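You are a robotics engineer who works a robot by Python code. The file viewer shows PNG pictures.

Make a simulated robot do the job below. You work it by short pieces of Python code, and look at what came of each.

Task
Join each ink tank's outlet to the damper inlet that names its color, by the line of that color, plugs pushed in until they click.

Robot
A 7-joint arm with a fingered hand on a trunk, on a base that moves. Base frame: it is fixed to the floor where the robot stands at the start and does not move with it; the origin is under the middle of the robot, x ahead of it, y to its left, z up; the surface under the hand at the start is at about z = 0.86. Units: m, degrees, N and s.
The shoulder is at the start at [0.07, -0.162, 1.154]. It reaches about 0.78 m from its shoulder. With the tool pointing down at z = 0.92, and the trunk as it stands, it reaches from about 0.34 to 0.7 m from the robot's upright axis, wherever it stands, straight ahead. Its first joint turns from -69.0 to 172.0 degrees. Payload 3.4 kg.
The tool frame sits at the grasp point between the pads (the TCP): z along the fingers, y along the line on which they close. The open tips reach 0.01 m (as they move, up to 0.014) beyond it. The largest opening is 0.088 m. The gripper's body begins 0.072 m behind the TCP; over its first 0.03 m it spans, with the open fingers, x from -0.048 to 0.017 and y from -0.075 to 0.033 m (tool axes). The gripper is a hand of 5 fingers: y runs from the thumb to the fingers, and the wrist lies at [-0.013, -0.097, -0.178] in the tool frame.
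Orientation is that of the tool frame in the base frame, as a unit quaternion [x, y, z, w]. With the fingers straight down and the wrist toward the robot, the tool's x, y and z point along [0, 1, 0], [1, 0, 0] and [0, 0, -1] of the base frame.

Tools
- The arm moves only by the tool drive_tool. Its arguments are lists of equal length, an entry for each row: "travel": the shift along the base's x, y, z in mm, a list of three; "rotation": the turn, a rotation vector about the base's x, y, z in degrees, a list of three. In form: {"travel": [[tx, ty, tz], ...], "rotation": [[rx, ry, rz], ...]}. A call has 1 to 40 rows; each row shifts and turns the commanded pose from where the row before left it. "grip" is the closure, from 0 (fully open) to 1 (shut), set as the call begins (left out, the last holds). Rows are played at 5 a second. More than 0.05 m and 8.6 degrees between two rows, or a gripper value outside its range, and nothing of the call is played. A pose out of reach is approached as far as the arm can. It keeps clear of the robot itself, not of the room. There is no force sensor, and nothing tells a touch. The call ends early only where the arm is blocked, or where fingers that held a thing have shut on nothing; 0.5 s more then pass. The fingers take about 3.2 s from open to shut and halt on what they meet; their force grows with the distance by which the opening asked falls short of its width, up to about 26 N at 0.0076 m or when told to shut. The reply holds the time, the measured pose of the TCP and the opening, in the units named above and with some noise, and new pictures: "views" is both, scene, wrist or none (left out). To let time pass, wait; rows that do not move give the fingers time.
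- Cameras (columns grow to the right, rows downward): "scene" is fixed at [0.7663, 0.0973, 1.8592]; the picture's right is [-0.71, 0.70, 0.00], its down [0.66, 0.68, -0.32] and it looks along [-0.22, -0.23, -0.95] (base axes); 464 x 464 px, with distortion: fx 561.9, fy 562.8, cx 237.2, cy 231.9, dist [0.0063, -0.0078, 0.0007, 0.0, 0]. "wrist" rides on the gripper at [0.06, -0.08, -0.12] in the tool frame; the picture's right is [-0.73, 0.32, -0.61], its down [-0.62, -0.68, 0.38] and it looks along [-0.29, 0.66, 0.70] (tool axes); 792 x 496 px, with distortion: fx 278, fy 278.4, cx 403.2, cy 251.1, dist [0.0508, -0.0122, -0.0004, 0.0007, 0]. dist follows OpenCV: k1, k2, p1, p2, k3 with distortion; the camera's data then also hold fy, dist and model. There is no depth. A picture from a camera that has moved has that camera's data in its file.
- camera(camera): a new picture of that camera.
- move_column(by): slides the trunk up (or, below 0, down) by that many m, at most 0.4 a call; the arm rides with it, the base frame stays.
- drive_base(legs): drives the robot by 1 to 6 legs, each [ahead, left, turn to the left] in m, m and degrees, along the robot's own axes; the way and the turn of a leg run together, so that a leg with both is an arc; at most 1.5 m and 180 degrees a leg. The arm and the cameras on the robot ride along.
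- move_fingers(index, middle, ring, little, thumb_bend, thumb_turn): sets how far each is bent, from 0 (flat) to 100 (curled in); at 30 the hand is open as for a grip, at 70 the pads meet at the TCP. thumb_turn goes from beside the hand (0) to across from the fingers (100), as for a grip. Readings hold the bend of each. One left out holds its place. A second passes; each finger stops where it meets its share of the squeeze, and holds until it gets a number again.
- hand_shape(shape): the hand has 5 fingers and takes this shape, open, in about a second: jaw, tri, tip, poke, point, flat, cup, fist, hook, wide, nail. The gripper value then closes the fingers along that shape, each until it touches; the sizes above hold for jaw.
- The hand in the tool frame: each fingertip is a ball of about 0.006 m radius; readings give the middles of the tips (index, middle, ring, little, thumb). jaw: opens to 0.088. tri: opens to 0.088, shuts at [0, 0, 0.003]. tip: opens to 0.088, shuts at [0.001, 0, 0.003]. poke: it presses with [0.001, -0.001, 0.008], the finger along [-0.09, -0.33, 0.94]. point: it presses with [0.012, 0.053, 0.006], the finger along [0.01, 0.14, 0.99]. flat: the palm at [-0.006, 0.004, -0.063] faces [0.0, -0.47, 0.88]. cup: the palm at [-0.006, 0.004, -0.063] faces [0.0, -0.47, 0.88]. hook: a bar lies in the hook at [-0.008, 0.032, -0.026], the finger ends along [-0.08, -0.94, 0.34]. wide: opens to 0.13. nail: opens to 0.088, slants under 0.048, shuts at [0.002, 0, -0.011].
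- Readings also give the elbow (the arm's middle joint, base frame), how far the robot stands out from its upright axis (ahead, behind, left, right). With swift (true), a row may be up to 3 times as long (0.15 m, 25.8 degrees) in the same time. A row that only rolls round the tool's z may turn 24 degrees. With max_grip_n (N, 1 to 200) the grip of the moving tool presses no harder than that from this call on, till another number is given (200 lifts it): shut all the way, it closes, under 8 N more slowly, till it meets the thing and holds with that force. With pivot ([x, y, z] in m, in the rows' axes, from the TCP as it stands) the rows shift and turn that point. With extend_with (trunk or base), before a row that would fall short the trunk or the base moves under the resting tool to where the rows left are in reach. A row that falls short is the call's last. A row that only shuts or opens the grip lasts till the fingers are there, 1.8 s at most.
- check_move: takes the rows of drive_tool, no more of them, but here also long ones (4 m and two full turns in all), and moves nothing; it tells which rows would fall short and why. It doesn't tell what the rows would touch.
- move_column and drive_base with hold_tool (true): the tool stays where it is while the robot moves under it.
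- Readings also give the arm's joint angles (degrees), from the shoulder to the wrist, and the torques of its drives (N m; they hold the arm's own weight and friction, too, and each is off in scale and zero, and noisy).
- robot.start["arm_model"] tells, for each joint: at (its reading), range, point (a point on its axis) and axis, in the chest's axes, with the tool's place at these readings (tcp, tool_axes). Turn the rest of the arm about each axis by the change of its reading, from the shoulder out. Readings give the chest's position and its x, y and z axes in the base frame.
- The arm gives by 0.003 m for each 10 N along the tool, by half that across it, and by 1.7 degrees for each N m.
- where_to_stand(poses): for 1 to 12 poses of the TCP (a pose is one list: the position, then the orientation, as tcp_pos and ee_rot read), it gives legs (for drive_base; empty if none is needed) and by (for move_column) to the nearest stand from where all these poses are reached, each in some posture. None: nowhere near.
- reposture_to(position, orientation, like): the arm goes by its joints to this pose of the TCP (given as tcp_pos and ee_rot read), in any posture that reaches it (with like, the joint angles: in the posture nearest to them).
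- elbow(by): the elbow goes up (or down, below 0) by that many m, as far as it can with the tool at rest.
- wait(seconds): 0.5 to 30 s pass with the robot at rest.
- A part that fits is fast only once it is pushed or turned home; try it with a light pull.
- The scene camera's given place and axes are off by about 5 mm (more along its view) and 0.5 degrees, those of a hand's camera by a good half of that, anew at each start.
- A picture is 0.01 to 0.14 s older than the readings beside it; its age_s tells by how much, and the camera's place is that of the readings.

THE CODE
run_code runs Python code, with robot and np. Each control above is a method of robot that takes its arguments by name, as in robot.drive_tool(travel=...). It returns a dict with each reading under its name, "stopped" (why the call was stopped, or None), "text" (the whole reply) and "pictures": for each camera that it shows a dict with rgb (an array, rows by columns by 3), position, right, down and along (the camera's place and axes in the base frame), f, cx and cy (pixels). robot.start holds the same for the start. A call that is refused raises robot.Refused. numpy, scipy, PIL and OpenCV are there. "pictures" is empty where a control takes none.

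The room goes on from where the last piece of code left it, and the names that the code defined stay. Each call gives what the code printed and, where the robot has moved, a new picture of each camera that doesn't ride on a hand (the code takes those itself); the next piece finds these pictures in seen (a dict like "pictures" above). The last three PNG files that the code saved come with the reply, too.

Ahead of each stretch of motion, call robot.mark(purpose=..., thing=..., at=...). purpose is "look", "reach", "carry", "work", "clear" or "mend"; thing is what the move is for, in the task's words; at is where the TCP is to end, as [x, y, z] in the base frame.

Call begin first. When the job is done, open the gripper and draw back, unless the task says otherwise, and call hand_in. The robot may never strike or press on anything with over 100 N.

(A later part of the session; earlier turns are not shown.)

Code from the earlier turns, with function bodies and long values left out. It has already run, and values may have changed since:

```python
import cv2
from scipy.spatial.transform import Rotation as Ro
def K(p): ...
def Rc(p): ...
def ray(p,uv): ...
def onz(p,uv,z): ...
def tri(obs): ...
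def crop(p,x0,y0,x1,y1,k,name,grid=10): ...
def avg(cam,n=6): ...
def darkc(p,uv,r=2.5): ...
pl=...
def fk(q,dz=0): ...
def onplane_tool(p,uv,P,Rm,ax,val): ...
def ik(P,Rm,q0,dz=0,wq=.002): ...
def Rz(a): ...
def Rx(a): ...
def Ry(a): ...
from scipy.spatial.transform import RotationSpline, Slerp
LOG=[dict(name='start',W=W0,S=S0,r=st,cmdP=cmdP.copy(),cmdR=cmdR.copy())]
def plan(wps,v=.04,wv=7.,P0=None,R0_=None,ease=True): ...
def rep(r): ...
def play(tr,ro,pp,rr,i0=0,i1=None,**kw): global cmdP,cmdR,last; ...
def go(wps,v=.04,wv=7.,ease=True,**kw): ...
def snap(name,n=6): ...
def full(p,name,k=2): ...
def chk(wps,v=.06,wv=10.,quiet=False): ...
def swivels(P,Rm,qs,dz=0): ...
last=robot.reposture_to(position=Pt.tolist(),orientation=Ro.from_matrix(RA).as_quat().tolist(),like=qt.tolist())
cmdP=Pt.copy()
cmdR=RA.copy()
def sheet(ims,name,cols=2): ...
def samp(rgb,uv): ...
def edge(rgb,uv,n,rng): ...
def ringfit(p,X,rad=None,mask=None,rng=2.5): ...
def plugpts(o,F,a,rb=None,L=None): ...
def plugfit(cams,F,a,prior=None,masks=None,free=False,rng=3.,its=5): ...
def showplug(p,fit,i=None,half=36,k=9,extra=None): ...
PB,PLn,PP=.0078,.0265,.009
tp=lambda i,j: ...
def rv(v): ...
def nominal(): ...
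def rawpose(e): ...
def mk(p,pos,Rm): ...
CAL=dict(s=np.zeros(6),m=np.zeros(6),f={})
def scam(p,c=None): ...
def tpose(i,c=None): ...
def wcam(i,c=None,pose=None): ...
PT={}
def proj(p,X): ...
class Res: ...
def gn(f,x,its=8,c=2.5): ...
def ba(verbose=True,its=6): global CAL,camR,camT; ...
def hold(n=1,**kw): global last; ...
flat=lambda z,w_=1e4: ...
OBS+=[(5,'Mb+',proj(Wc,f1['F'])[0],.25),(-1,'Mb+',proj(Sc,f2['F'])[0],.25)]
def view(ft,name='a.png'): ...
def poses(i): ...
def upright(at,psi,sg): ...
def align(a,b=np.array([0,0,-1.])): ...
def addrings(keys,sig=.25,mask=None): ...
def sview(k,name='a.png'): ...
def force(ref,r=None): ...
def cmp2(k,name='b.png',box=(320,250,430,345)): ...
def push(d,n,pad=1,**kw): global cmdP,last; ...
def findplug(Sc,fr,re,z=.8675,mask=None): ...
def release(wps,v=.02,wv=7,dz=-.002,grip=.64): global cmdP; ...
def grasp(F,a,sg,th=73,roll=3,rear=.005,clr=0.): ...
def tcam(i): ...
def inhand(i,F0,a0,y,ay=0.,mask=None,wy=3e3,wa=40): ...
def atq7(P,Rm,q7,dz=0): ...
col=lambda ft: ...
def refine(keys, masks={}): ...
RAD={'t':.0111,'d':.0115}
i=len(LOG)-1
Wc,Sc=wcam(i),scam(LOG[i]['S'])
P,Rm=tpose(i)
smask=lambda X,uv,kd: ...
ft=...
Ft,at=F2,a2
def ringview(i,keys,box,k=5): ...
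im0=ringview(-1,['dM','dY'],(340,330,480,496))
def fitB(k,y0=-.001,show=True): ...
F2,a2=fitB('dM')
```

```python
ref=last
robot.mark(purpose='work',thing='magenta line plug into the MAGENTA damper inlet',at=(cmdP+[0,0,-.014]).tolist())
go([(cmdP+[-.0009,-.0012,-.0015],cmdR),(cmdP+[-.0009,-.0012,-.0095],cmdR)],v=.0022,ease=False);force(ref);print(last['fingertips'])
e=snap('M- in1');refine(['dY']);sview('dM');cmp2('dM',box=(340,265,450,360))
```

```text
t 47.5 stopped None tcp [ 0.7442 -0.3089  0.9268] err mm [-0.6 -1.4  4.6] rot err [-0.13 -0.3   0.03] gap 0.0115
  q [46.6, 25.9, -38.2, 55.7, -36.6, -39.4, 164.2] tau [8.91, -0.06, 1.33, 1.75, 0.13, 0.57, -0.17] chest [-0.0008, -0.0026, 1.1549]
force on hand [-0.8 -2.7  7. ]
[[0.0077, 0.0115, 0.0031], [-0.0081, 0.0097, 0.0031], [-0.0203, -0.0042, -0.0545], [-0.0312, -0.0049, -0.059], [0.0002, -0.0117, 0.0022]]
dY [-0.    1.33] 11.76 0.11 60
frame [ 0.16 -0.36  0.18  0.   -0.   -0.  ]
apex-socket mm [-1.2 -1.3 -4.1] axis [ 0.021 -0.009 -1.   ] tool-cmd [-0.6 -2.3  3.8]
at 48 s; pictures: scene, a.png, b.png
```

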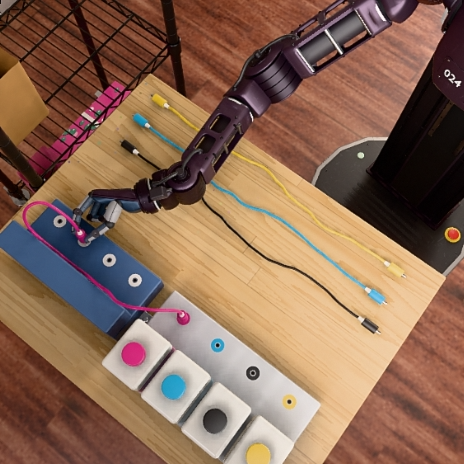

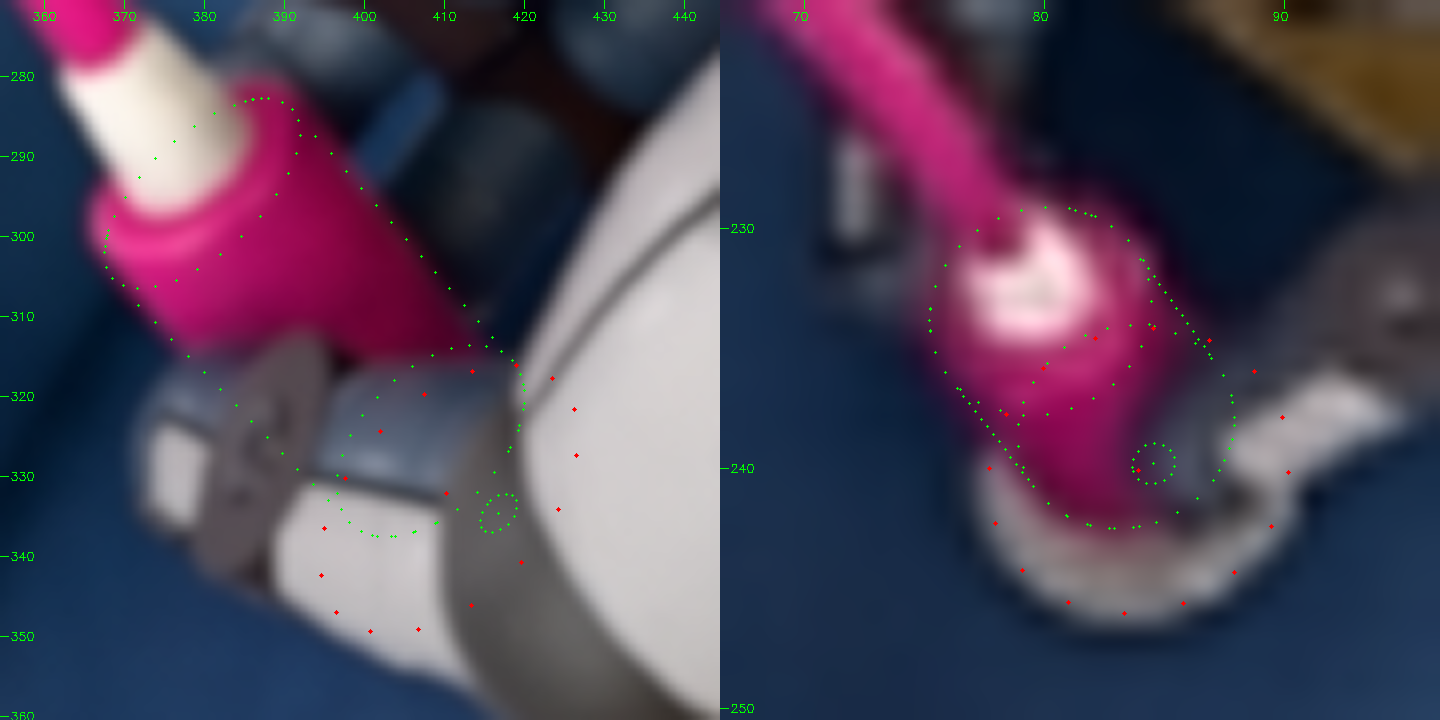

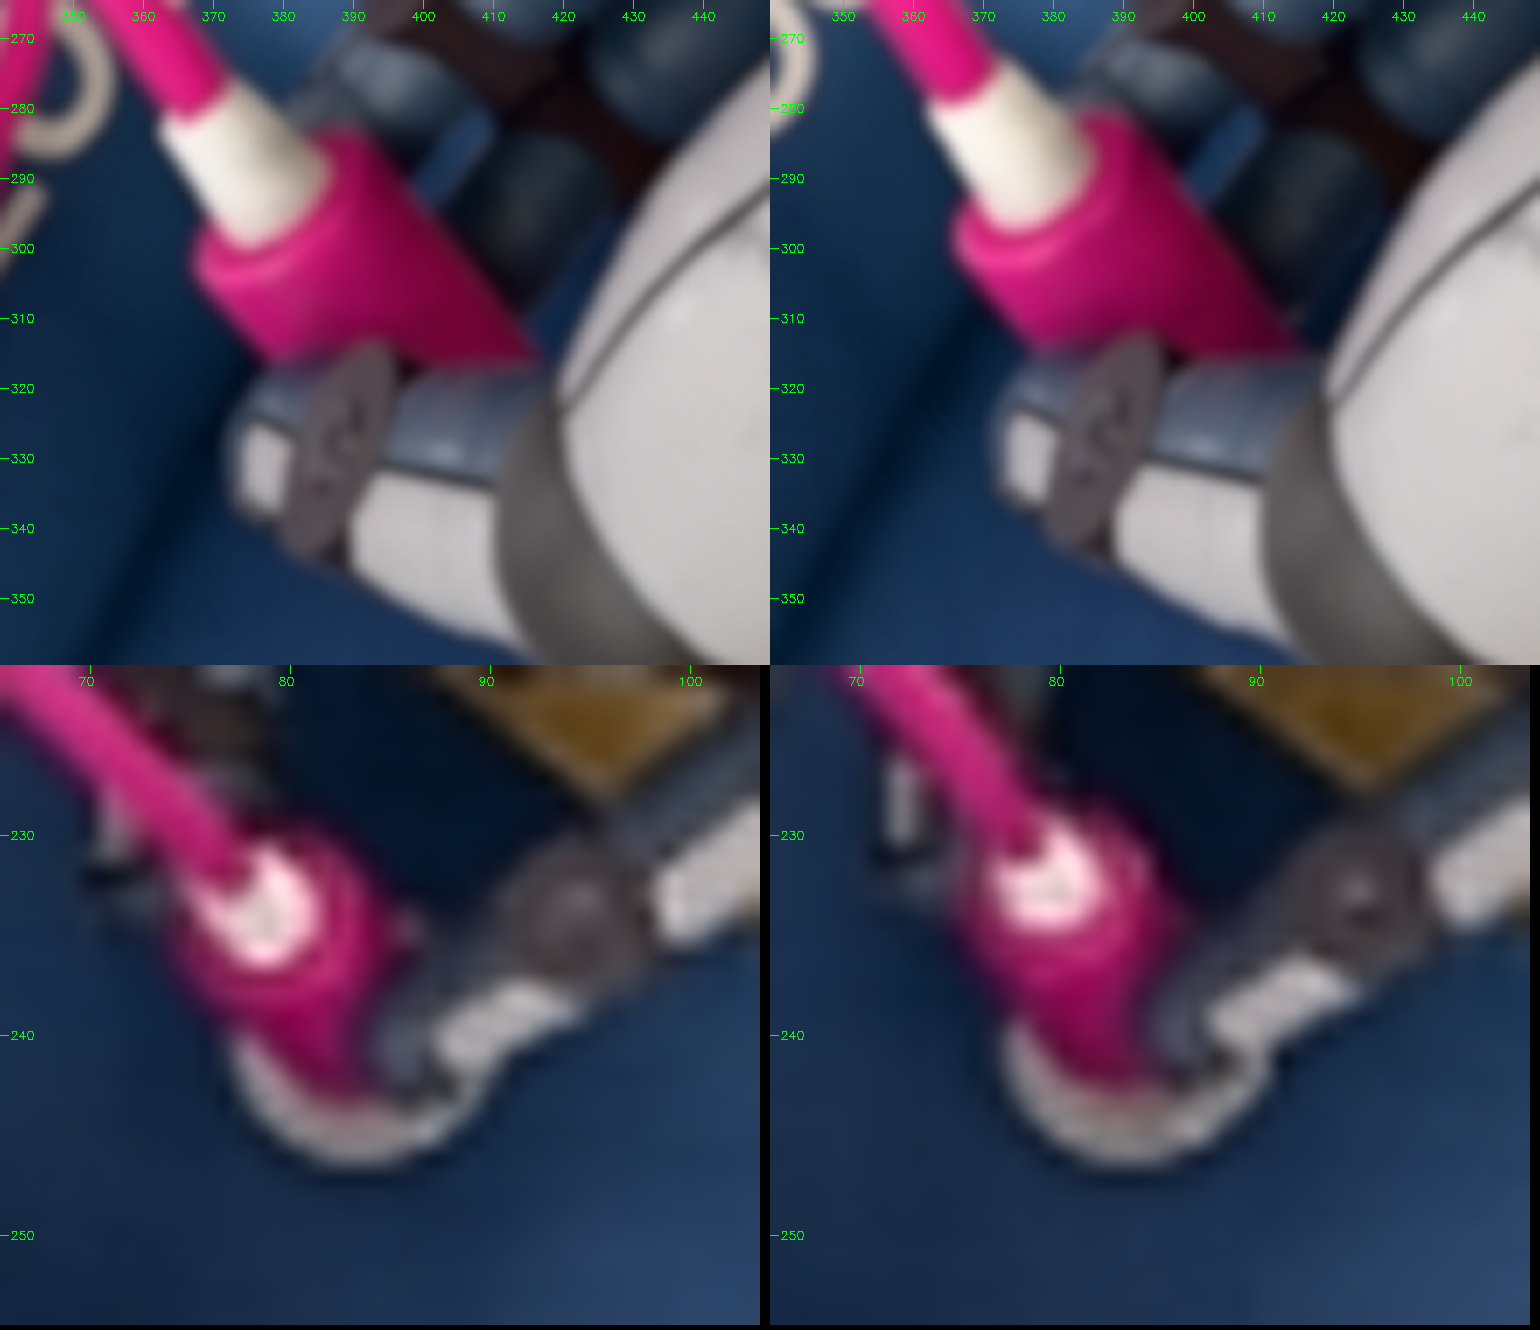

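```python
def chroma(p,c):
    q=dict(p);r,g,b=[p['rgb'][...,j] for j in range(3)]
    s_={'M':np.clip(r-g,0,None),'C':np.clip(g-r,0,None),'Y':np.clip((r+g)/2-b,0,None),'K':(r+g+b)/3}[c]
    q['rgb']=np.stack([s_]*3,-1);return q
def fitB(k,y0=-.001,show=True,dz=0):
    i=len(LOG)-1;Wc,Sc=wcam(i),scam(LOG[i]['S']);P,Rm=tpose(i);T=P+Rm@np.array(LOG[i]['r']['fingertips'][4]);tu=proj(Sc,[T,T-Rm@[0,.005,.009]])
    smask=lambda X,uv,kd:(np.linalg.norm(uv-tu[0],axis=1)>5.5)&(np.linalg.norm(uv-tu[1],axis=1)>5.5)
    ft=plugfit([chroma(Wc,k[1]),chroma(Sc,k[1])],P+Rm@Ft+[0,0,dz],Rm@at,prior=lambda F,a:np.array([((Rm.T@(F-a*.015-P))[1]-y0)*1.5e3,((Rm.T@a)[1]+.02)*25]),masks=[lambda P,uv,kd:uv[:,1]<312,smask],its=6)
    F2,a2=Rm.T@(ft['F']-P),Rm.T@ft['a'];print('in hand',F2,a2,'apex',((ft['F']+ft['a']*PP-PT[k])*1000).round(1),'axis',ft['a'].round(3),'tool-cmd',((P-LOG[i]['cmdP'])*1000).round(1))
    if show: sheet([showplug(Wc,ft,0,45,8,col(ft)),showplug(Sc,ft,1,15,24,col(ft))],'a.png')
    return F2,a2
F2,a2=fitB('dM',dz=.0017)
```

```text
in hand [-0.0133 -0.0016  0.0062] [-0.9633 -0.0612  0.2615] apex [-0.5 -0.3 -2.2] axis [ 0.058  0.031 -0.998] tool-cmd [-0.6 -2.3  3.8]
at 48 s; pictures: a.png
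```

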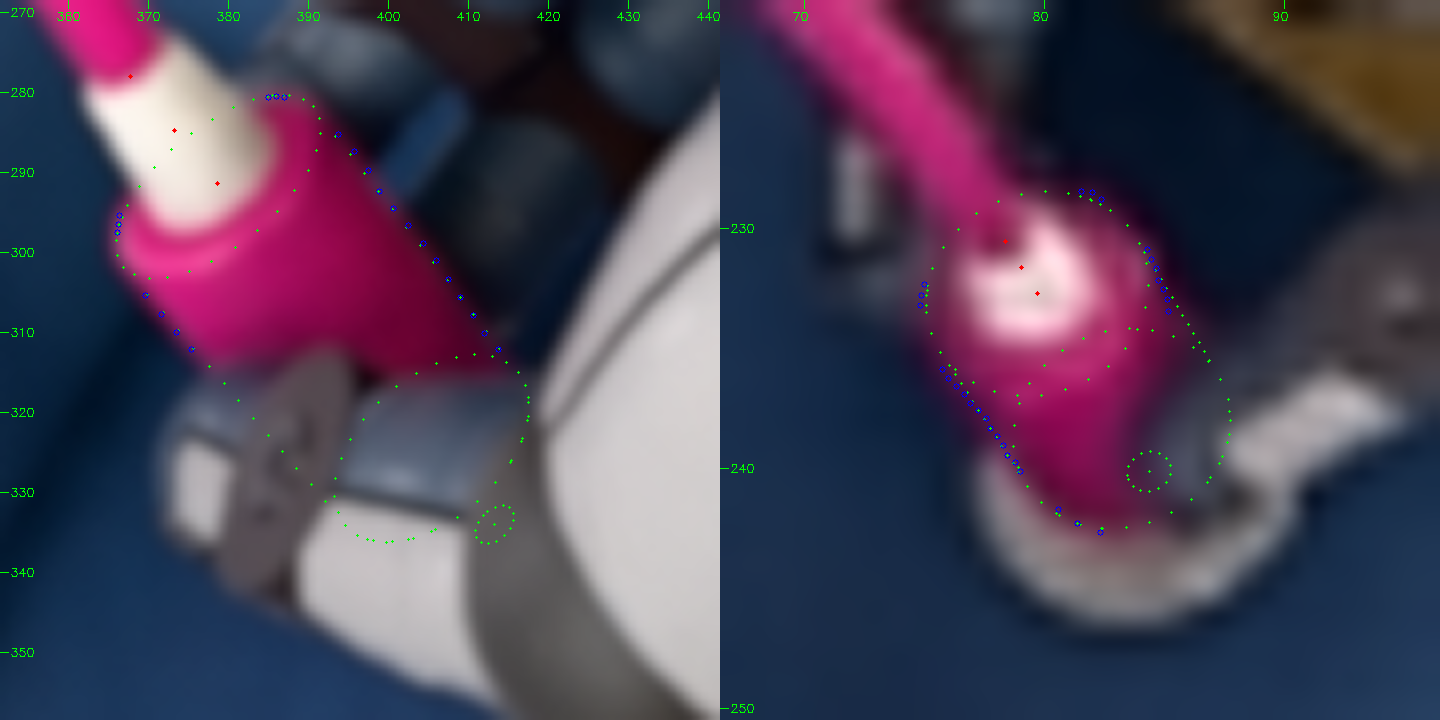

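```python
def rows(ds,**kw):
    global cmdP,last
    ds=np.array(ds,float);last=robot.drive_tool(travel=ds.tolist(),rotation=[[0,0,0]]*len(ds),**kw);cmdP=cmdP+ds.sum(0)/1000;rep(last)
    if last['stopped']: print(last['text']);cmdP=np.array(last['tcp_pos'])
    F=force(ref);print('  ',[last['fingertips'][j] for j in(0,1,4)],last['elbow']);return F
rows([[1.,.8,-1],[.8,.7,-2]]+[[.2,.35,-2.3]]*5+[[0,0,0]],max_grip_n=20)
e=snap('M- in2');refine(['dY']);F2,a2=fitB('dM',dz=.003);cmp2('dM',box=(340,265,450,360))
```

```text
t 49.2 stopped None tcp [ 0.7451 -0.3058  0.9161] err mm [-2.5 -1.5  8.4] rot err [-0.1  -0.62  0.04] gap 0.0116
  q [43.7, 19.1, -23.2, 51.8, -46.6, -32.8, 159.0] tau [2.47, -2.8, -0.4, -1.69, 1.02, 0.51, -0.48] chest [-0.0035, -0.0016, 1.1535]
force on hand [-0.2 -5.6 16.5]
   [[0.0083, 0.0127, 0.0031], [-0.0054, 0.0107, 0.0033], [0.0013, -0.0114, 0.002]] [0.2946, -0.2526, 0.9572]
dY [0.94 2.63] 11.69 0.09 60
frame [ 0.51 -0.54  0.65  0.01 -0.   -0.01]
in hand [-0.0111  0.0001  0.0047] [-0.9824 -0.0088  0.1867] apex [-0.8 -0.3 -7.9] axis [-0.001 -0.037 -0.999] tool-cmd [-2.4 -3.1 10.2]
at 49 s; pictures: scene, a.png, b.png
```

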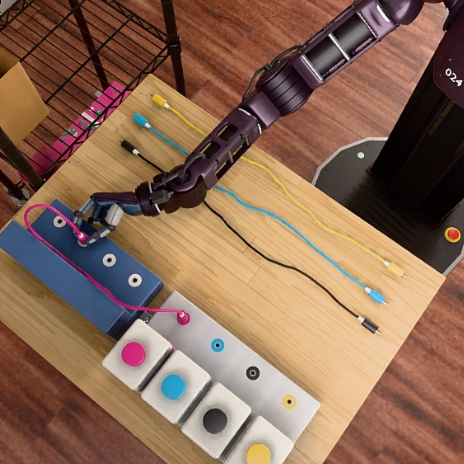

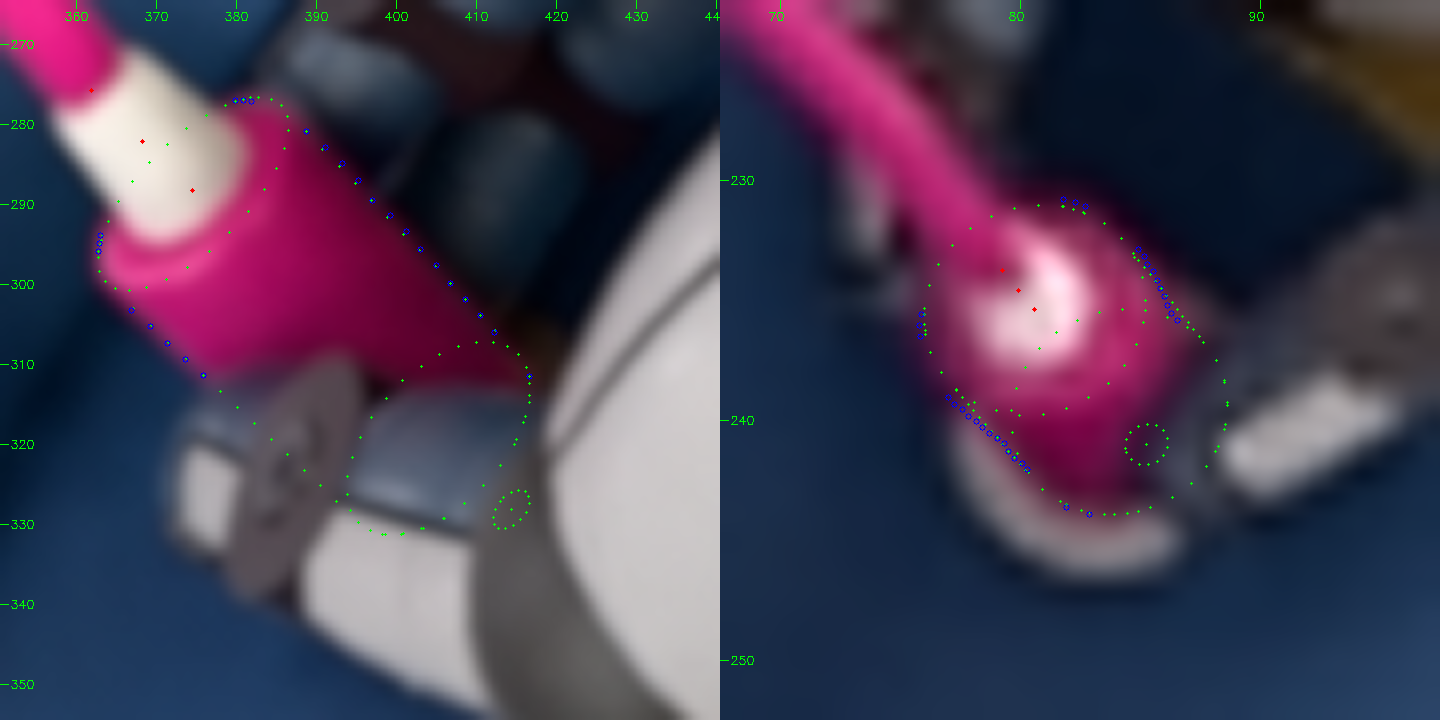

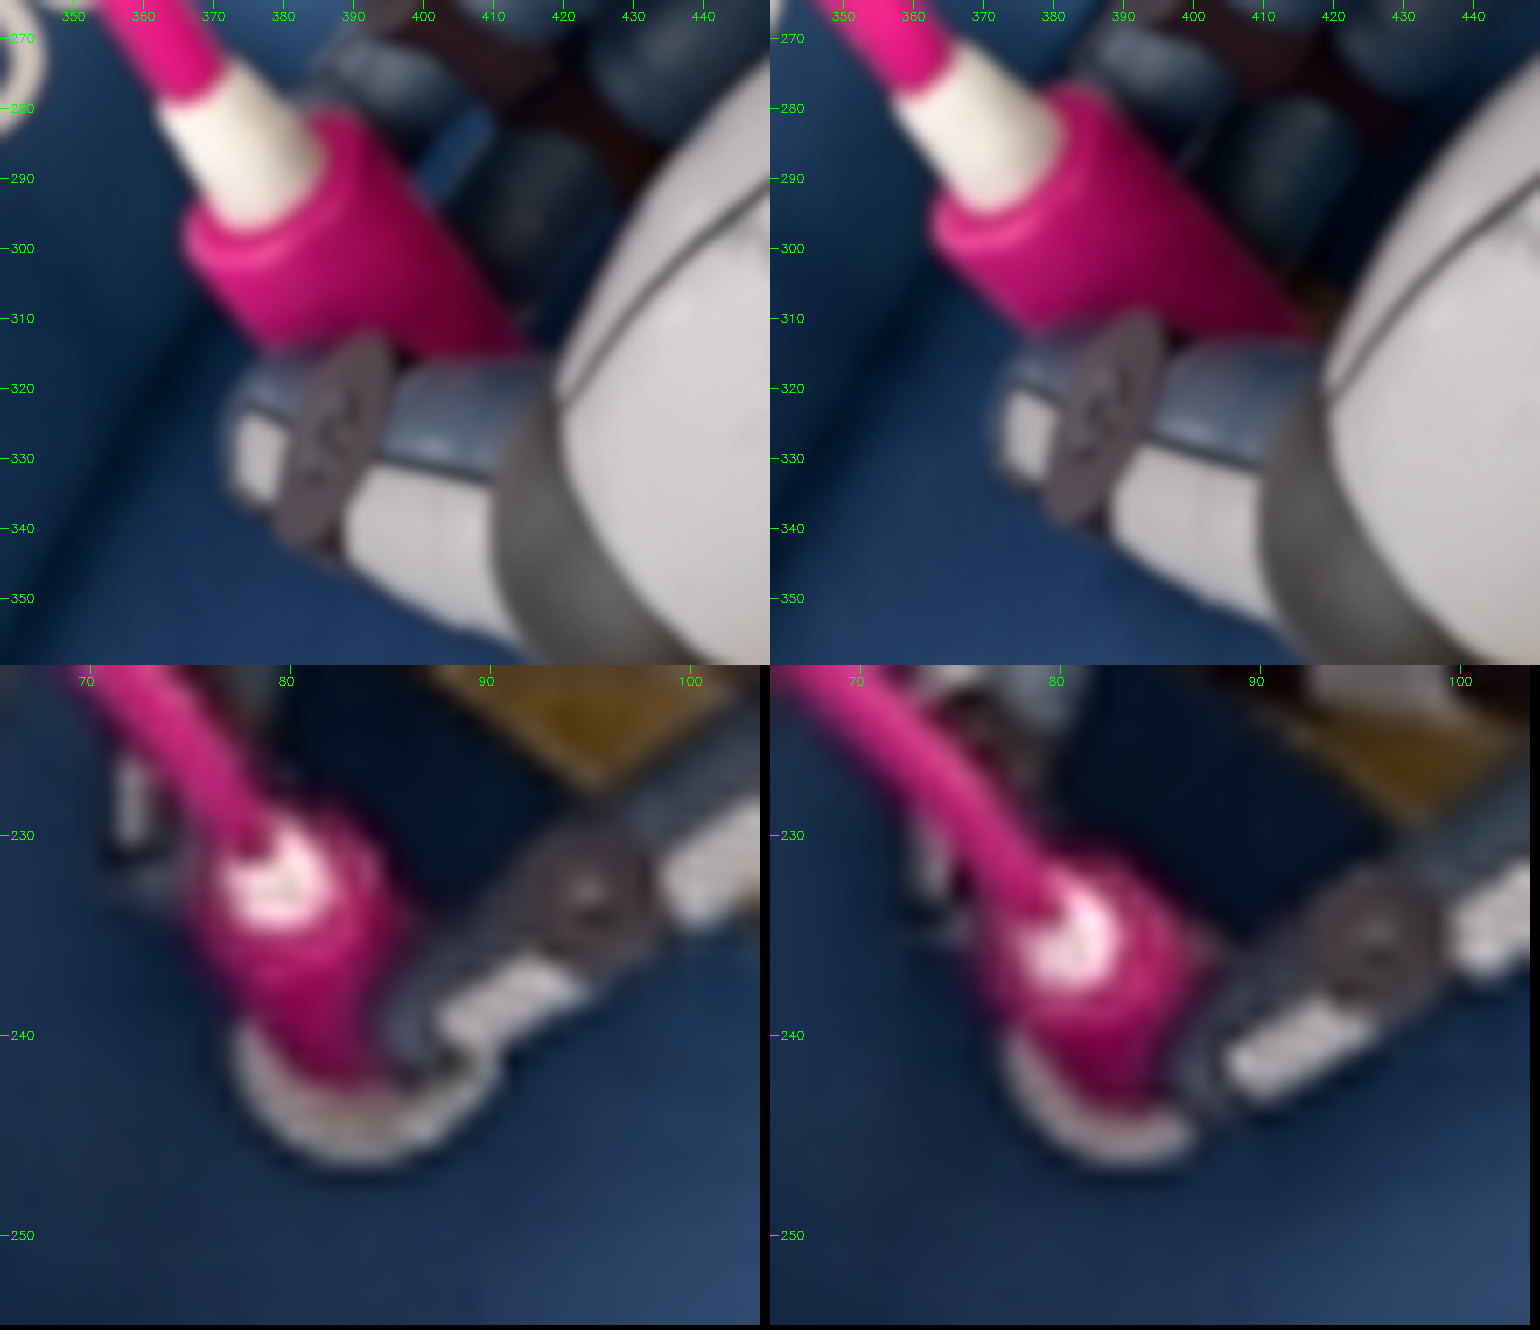

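```python
rows([[.3,0,-2],[0,0,0]])
e=snap('M- in3');refine(['dY']);fitB('dM',dz=.004,show=False)
rows([[-.7,-.7,4.5]]*4+[[0,0,0]])
e=snap('M- pull');refine(['dY']);F2,a2=fitB('dM',dz=-.002);cmp2('dM',box=(340,265,450,360))
```

```text
t 49.9 stopped None tcp [ 0.7451 -0.3074  0.9162] err mm [-2.8 -3.1 10.5] rot err [-0.1  -0.62  0.04] gap 0.0112
  q [43.9, 19.0, -23.1, 51.0, -47.3, -32.4, 159.7] tau [2.29, -2.03, -0.52, -1.6, 1.2, 0.34, -0.47] chest [-0.004, -0.0016, 1.1538]
force on hand [ 1.  -5.2 16.7]
   [[0.0088, 0.0121, 0.0032], [-0.0054, 0.0107, 0.0033], [0.0029, -0.011, 0.0015]] [0.2953, -0.2501, 0.9596]
dY [0.55 0.18] 11.74 0.1 60
frame [ 0.14  0.06  0.17  0.   -0.   -0.  ]
in hand [-0.0101 -0.0001  0.0044] [-0.9833 -0.034   0.1785] apex [-0.7 -0.2 -8. ] axis [-0.014 -0.013 -1.   ] tool-cmd [-2.4 -3.5 11.1]
t 51.1 stopped None tcp [ 0.7447 -0.306   0.9198] err mm [-0.4  1.1 -3.9] rot err [-0.03  0.29  0.  ] gap 0.0105
  q [42.8, 20.1, -23.0, 55.8, -41.6, -34.8, 153.9] tau [18.79, 3.4, 2.57, 7.33, -1.34, 0.84, 0.18] chest [0.0015, -0.0019, 1.1541]
force on hand [ 8.6 -3.8 -9.4]
   [[0.0083, 0.0104, 0.0034], [-0.0076, 0.011, 0.0032], [0.0, -0.0116, 0.0019]] [0.2882, -0.2571, 0.9547]
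dY [0.55 1.38] 11.75 0.11 60
frame [ 0.29 -0.27  0.34  0.   -0.   -0.  ]
in hand [-0.0136 -0.      0.0056] [-0.9813 -0.0072  0.1925] apex [-0.7 -0.4 -8. ] axis [-0.012 -0.035 -0.999] tool-cmd [ 0.1 -0.6 -3.3]
at 51 s; pictures: scene, a.png, b.png
```

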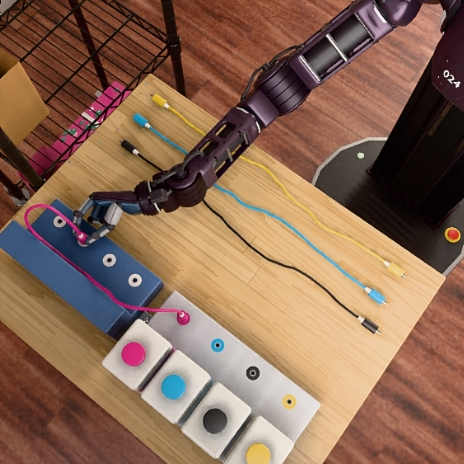

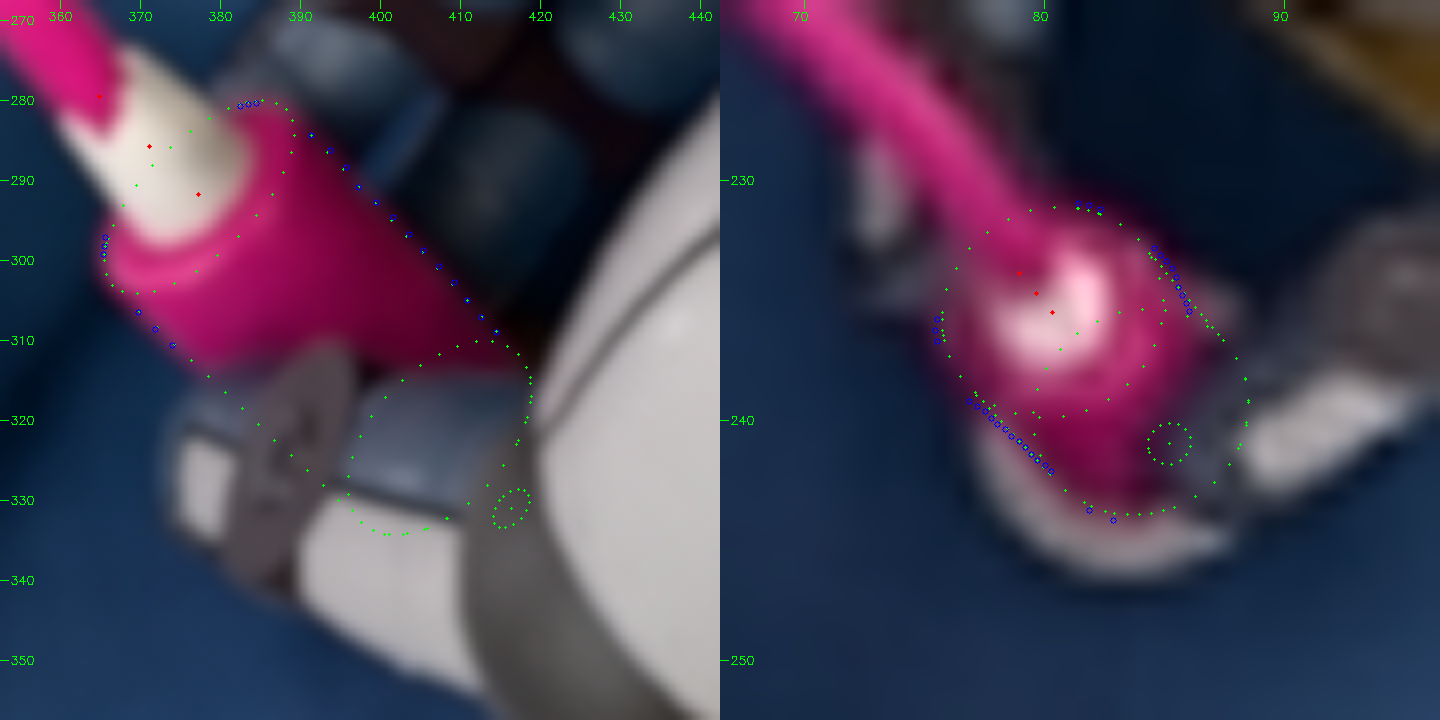

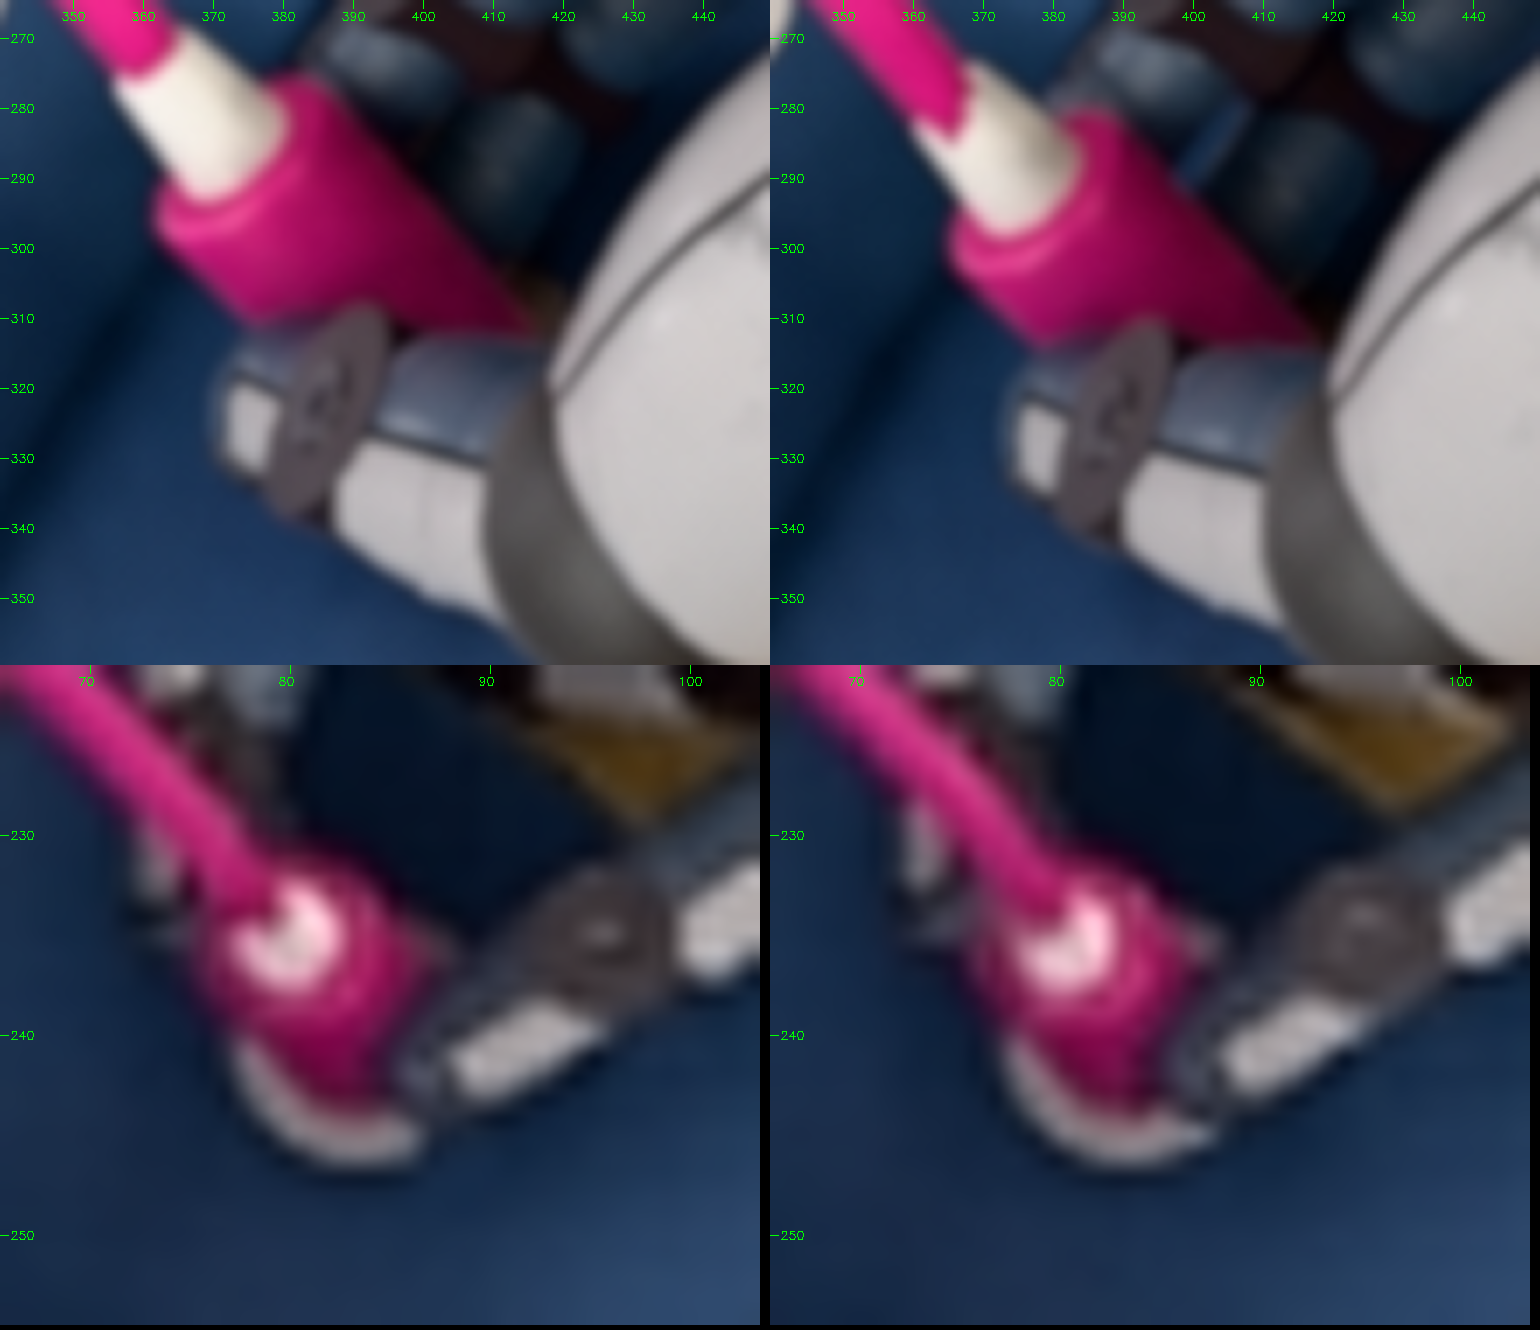

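```python
Sc=scam(LOG[-1]['S'])
fk_=findplug(Sc,pl['K+'][1],pl['K+'][0]);F,a=fk_['F'],fk_['a']
ZT=.8602
Pg,Rg=grasp(F,a,1,th=76,roll=2,rear=.0055);print(Pg)
def backdir():
    b=cmdR[:,2].copy();b[2]=0;return -b/np.linalg.norm(b)
back=backdir();Rm_=Slerp([0,1],Ro.from_matrix([cmdR,Rg]))([.08,.45,.9]).as_matrix()
w1=[(cmdP+back*.02+[0,0,.004],cmdR),(cmdP+back*.045+[0,0,.022],cmdR)]
w2=[([.6,-.2,1.0],Rm_[1]),([.5,.08,.965],Rm_[2]),(Pg+[0,-.003,.025],Rg)]
chk(w1+w2+[(Pg,Rg)])
robot.mark(purpose='clear',thing='magenta line, damper-end plug',at=w1[-1][0].tolist())
release(w1,dz=-.004)
e=snap('M- left');Wc=wcam(-1);im0=showplug(Wc,dict(F=PT['dM'],a=np.array([0,0,-1.])),None,40,9)
robot.mark(purpose='reach',thing='black line, tank-end plug',at=Pg.tolist())
go(w2,v=.042,wv=8)
e=snap('K+ hover');Wc=wcam(-1);ft=plugfit([Wc],F,a,prior=flat(.8675),masks=[lambda P,uv,kd:~((uv[:,1]>329)&(uv[:,0]>360))],rng=4,its=7);print(ft['F'],ft['a']);poses(-1)
sheet([im0,showplug(Wc,ft,0,45,8)],'a.png')
```

```text
[0.4837 0.17   0.8675] [-0.1223  0.9925 -0.    ] 0.22
[0.4861 0.1548 0.87  ]
13 every row is in reach
t 53.2 stopped None tcp [ 0.7006 -0.3157  0.9462] err mm [-0.3 -0.4  0.5] rot err [-0.16 -0.05  0.03] gap 0.0333
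  q [34.2, 26.6, -21.2, 76.3, -30.8, -43.5, 144.3] tau [11.41, 3.1, 2.48, 4.19, -0.75, 0.41, 0.04] chest [0.0003, -0.0027, 1.1535]
t 57.2 stopped None tcp [0.4851 0.1521 0.8946] err mm [-1.   0.3 -0.4] rot err [ 0.13 -0.07 -0.09] gap 0.0329
  q [83.6, 7.0, -101.1, 99.5, 40.1, -68.9, 103.4] tau [12.76, -0.65, 4.21, 0.22, -0.75, 0.1, 0.07] chest [0.0011, 0.0005, 1.1523]
[0.4844 0.1702 0.8675] [-0.1241  0.9923 -0.0002]
K+ hover read-cmd [-1.   0.3 -0.4] cam-cmd [-0.2  0.3 -0.3] fk-cmd [-1.9  3.5 -1. ] rot [ 0.13 -0.07 -0.09] [ 0.1  -0.01 -0.29] [-0.06 -0.06 -0.16]
at 57 s; pictures: scene, a.png
```

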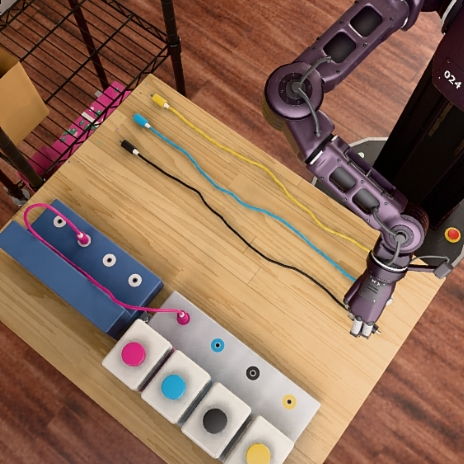

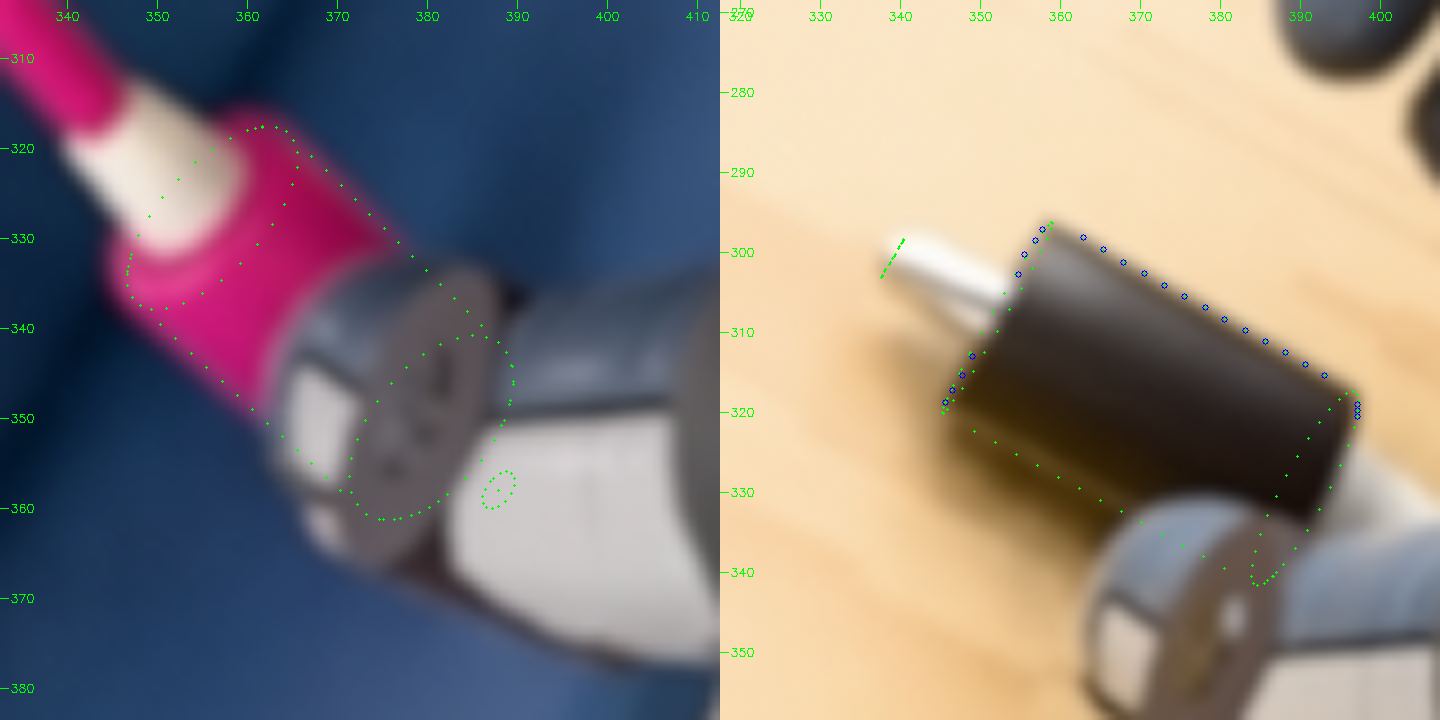

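```python
def pick(name,thing,F,a,sg,th,sock,roll=2,rear=.005,clr=.0003):
    global ref,Pg,Rg
    ref=last;Pg,Rg=grasp(F,a,sg,th=th,roll=roll,rear=rear,clr=clr)
    go([(Pg+[0,0,.012],Rg),(Pg,Rg)],v=.012,grip=.72);force(ref);snap(name+' at',3)
    hold(1,grip=1.,max_grip_n=15);force(ref)
    if last['finger_gap']>.0145: hold(1,grip=1.)
    snap(name+' shut');P,Rm=tpose(-1);T=P+np.array(last['fingertips'])[[0,1,4]]@Rm.T;print('tips',T[:,2]);poses(-1)
    if P[2]>.8732 or last['finger_gap']<.0088: print('check grip');return False
    robot.mark(purpose='carry',thing=thing,at=(PT[sock]+[0,0,.03]).tolist())
    go([(cmdP+[0,0,.024],cmdR)],v=.008,ease=False);print(last['fingertips'],last['bend']);snap(name+' lift');return True
F=(F+ft['F'])/2
pick('K+','black line, tank-end plug',F,a,1,76,'tK',rear=.0052)
sheet([crop(LOG[i]['W'],330,250,450,370,6,None) for i in(-2,-1)],'b.png')
```

```text
t 58.7 stopped None tcp [0.4859 0.1547 0.8717] err mm [-0.5  0.1  1.4] rot err [ 0.29 -0.06 -0.09] gap 0.0248
  q [80.6, 6.1, -102.2, 96.9, 37.0, -67.3, 103.6] tau [11.68, -0.67, 3.5, 0.62, -0.26, 0.06, 0.03] chest [0.0009, 0.0005, 1.1524]
force on hand [2.  0.9 1.2]
t 60.7 stopped None tcp [0.486  0.1546 0.8714] err mm [-0.4  0.   1.1] rot err [ 0.12 -0.08 -0.01] gap 0.0106
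  q [80.5, 6.1, -102.2, 96.9, 36.9, -67.3, 103.7] tau [11.06, -1.63, 3.24, -0.19, -0.31, 0.17, -0.03] chest [0.0008, 0.0004, 1.1523]
   [[0.0085, 0.0106, 0.0024], [-0.008, 0.0109, 0.0019], [-0.0207, -0.0059, -0.0529], [-0.0305, -0.0058, -0.0577], [0.0004, -0.0131, 0.0022]] [66.0, 66.0, 100.0, 100.0, 64.0, 100.0]
force on hand [ 0.4 -1.   3.7]
tips [0.8709 0.8674 0.8683]
K+ shut read-cmd [-0.4  0.   1.1] cam-cmd [ 1.5  1.8 -0.2] fk-cmd [-0.9  4.2  0.3] rot [ 0.12 -0.08 -0.01] [ 0.33 -0.18 -0.19] [ 0.13 -0.14 -0.19]
t 61.6 stopped None tcp [0.4863 0.1561 0.8937] err mm [-0.1  1.5 -0.6] rot err [ 0.12 -0.08 -0.01] gap 0.0102
  q [83.5, 6.3, -101.1, 98.5, 40.1, -68.5, 103.3] tau [13.77, -0.89, 4.26, -0.41, -0.58, 0.16, 0.0] chest [0.0005, -0.0009, 1.1541]
[[0.0085, 0.0106, 0.0024], [-0.008, 0.0109, 0.0019], [-0.0208, -0.0033, -0.0548], [-0.0315, -0.0046, -0.0593], [-0.0007, -0.012, 0.0023]] [66.0, 66.0, 100.0, 100.0, 64.0, 100.0]
at 62 s; pictures: scene, b.png
```

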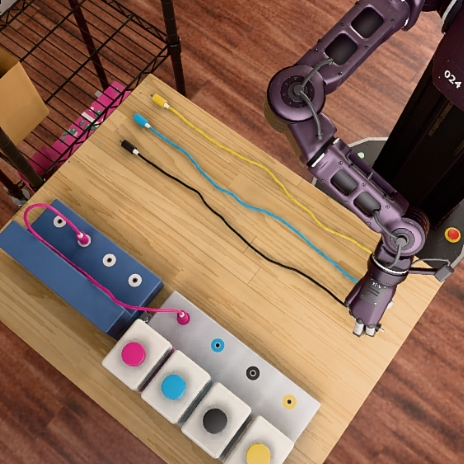

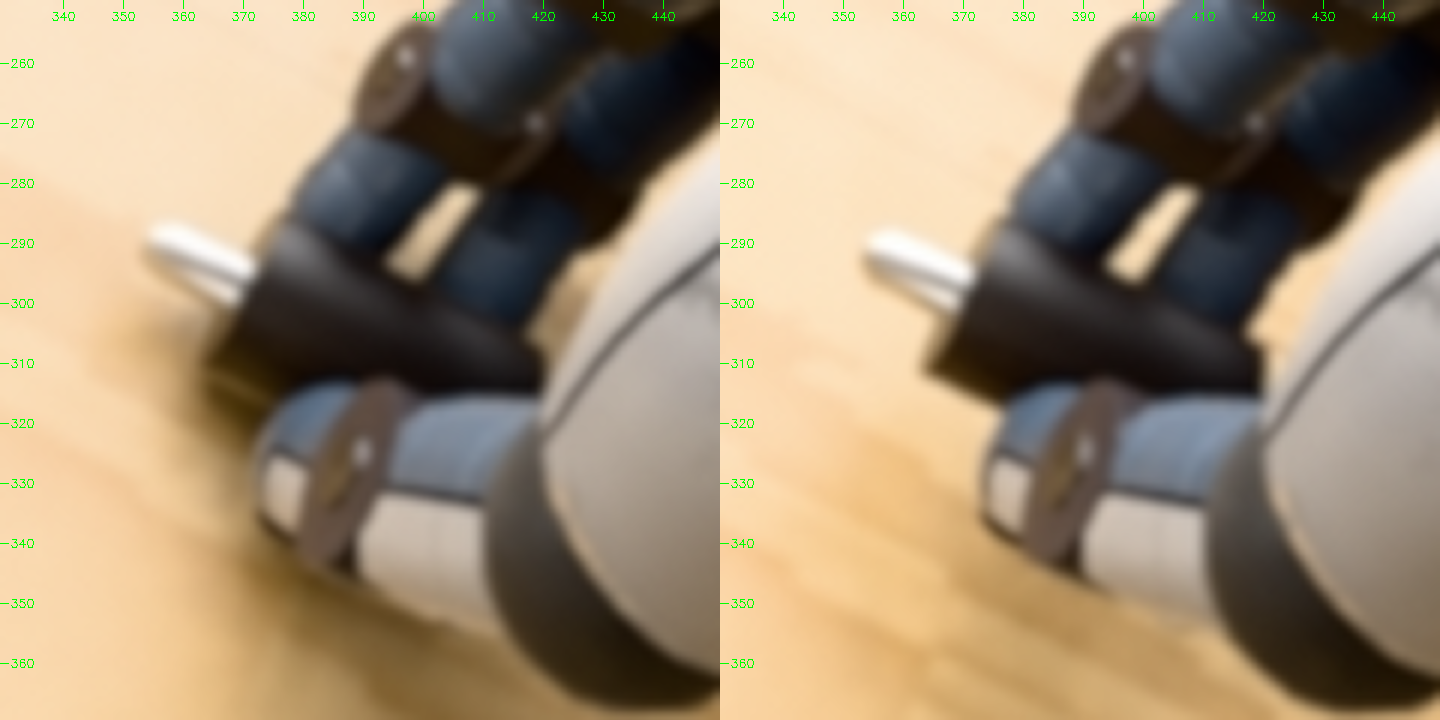

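```python
maskA=lambda P,uv,kd:((uv[:,0]<375)&(uv[:,1]>287))|((uv[:,0]>416.5)&(uv[:,1]<308))|((abs(uv[:,0]-396.5)<2.5)&(uv[:,1]<305))
def inhandA(i,th,c=None,y0=-.0012,mask=maskA,F0=None):
    Wt=tcam(i);a0=np.array([np.sin(np.radians(th)),-.05,np.cos(np.radians(th))])
    ft=plugfit([chroma(Wt,c) if c else Wt],np.array([.0125,-.002,.0065]) if F0 is None else F0,a0,prior=lambda F,a:np.array([((F-a*F[0]/a[0])[1]-y0)*3e3,(a[1]+.04)*25,(a[2]-a0[2])*60]),masks=[mask],its=6)
    print(ft['F'],ft['a'],ft['rms']);return ft
ft=inhandA(-1,75)
sheet([showplug(tcam(-1),ft,0,45,12)],'a.png',1)
```

```text
[ 0.013  -0.0012  0.007 ] [ 0.9669 -0.0089  0.2552] 0.6871460566730005
at 62 s; pictures: a.png
```

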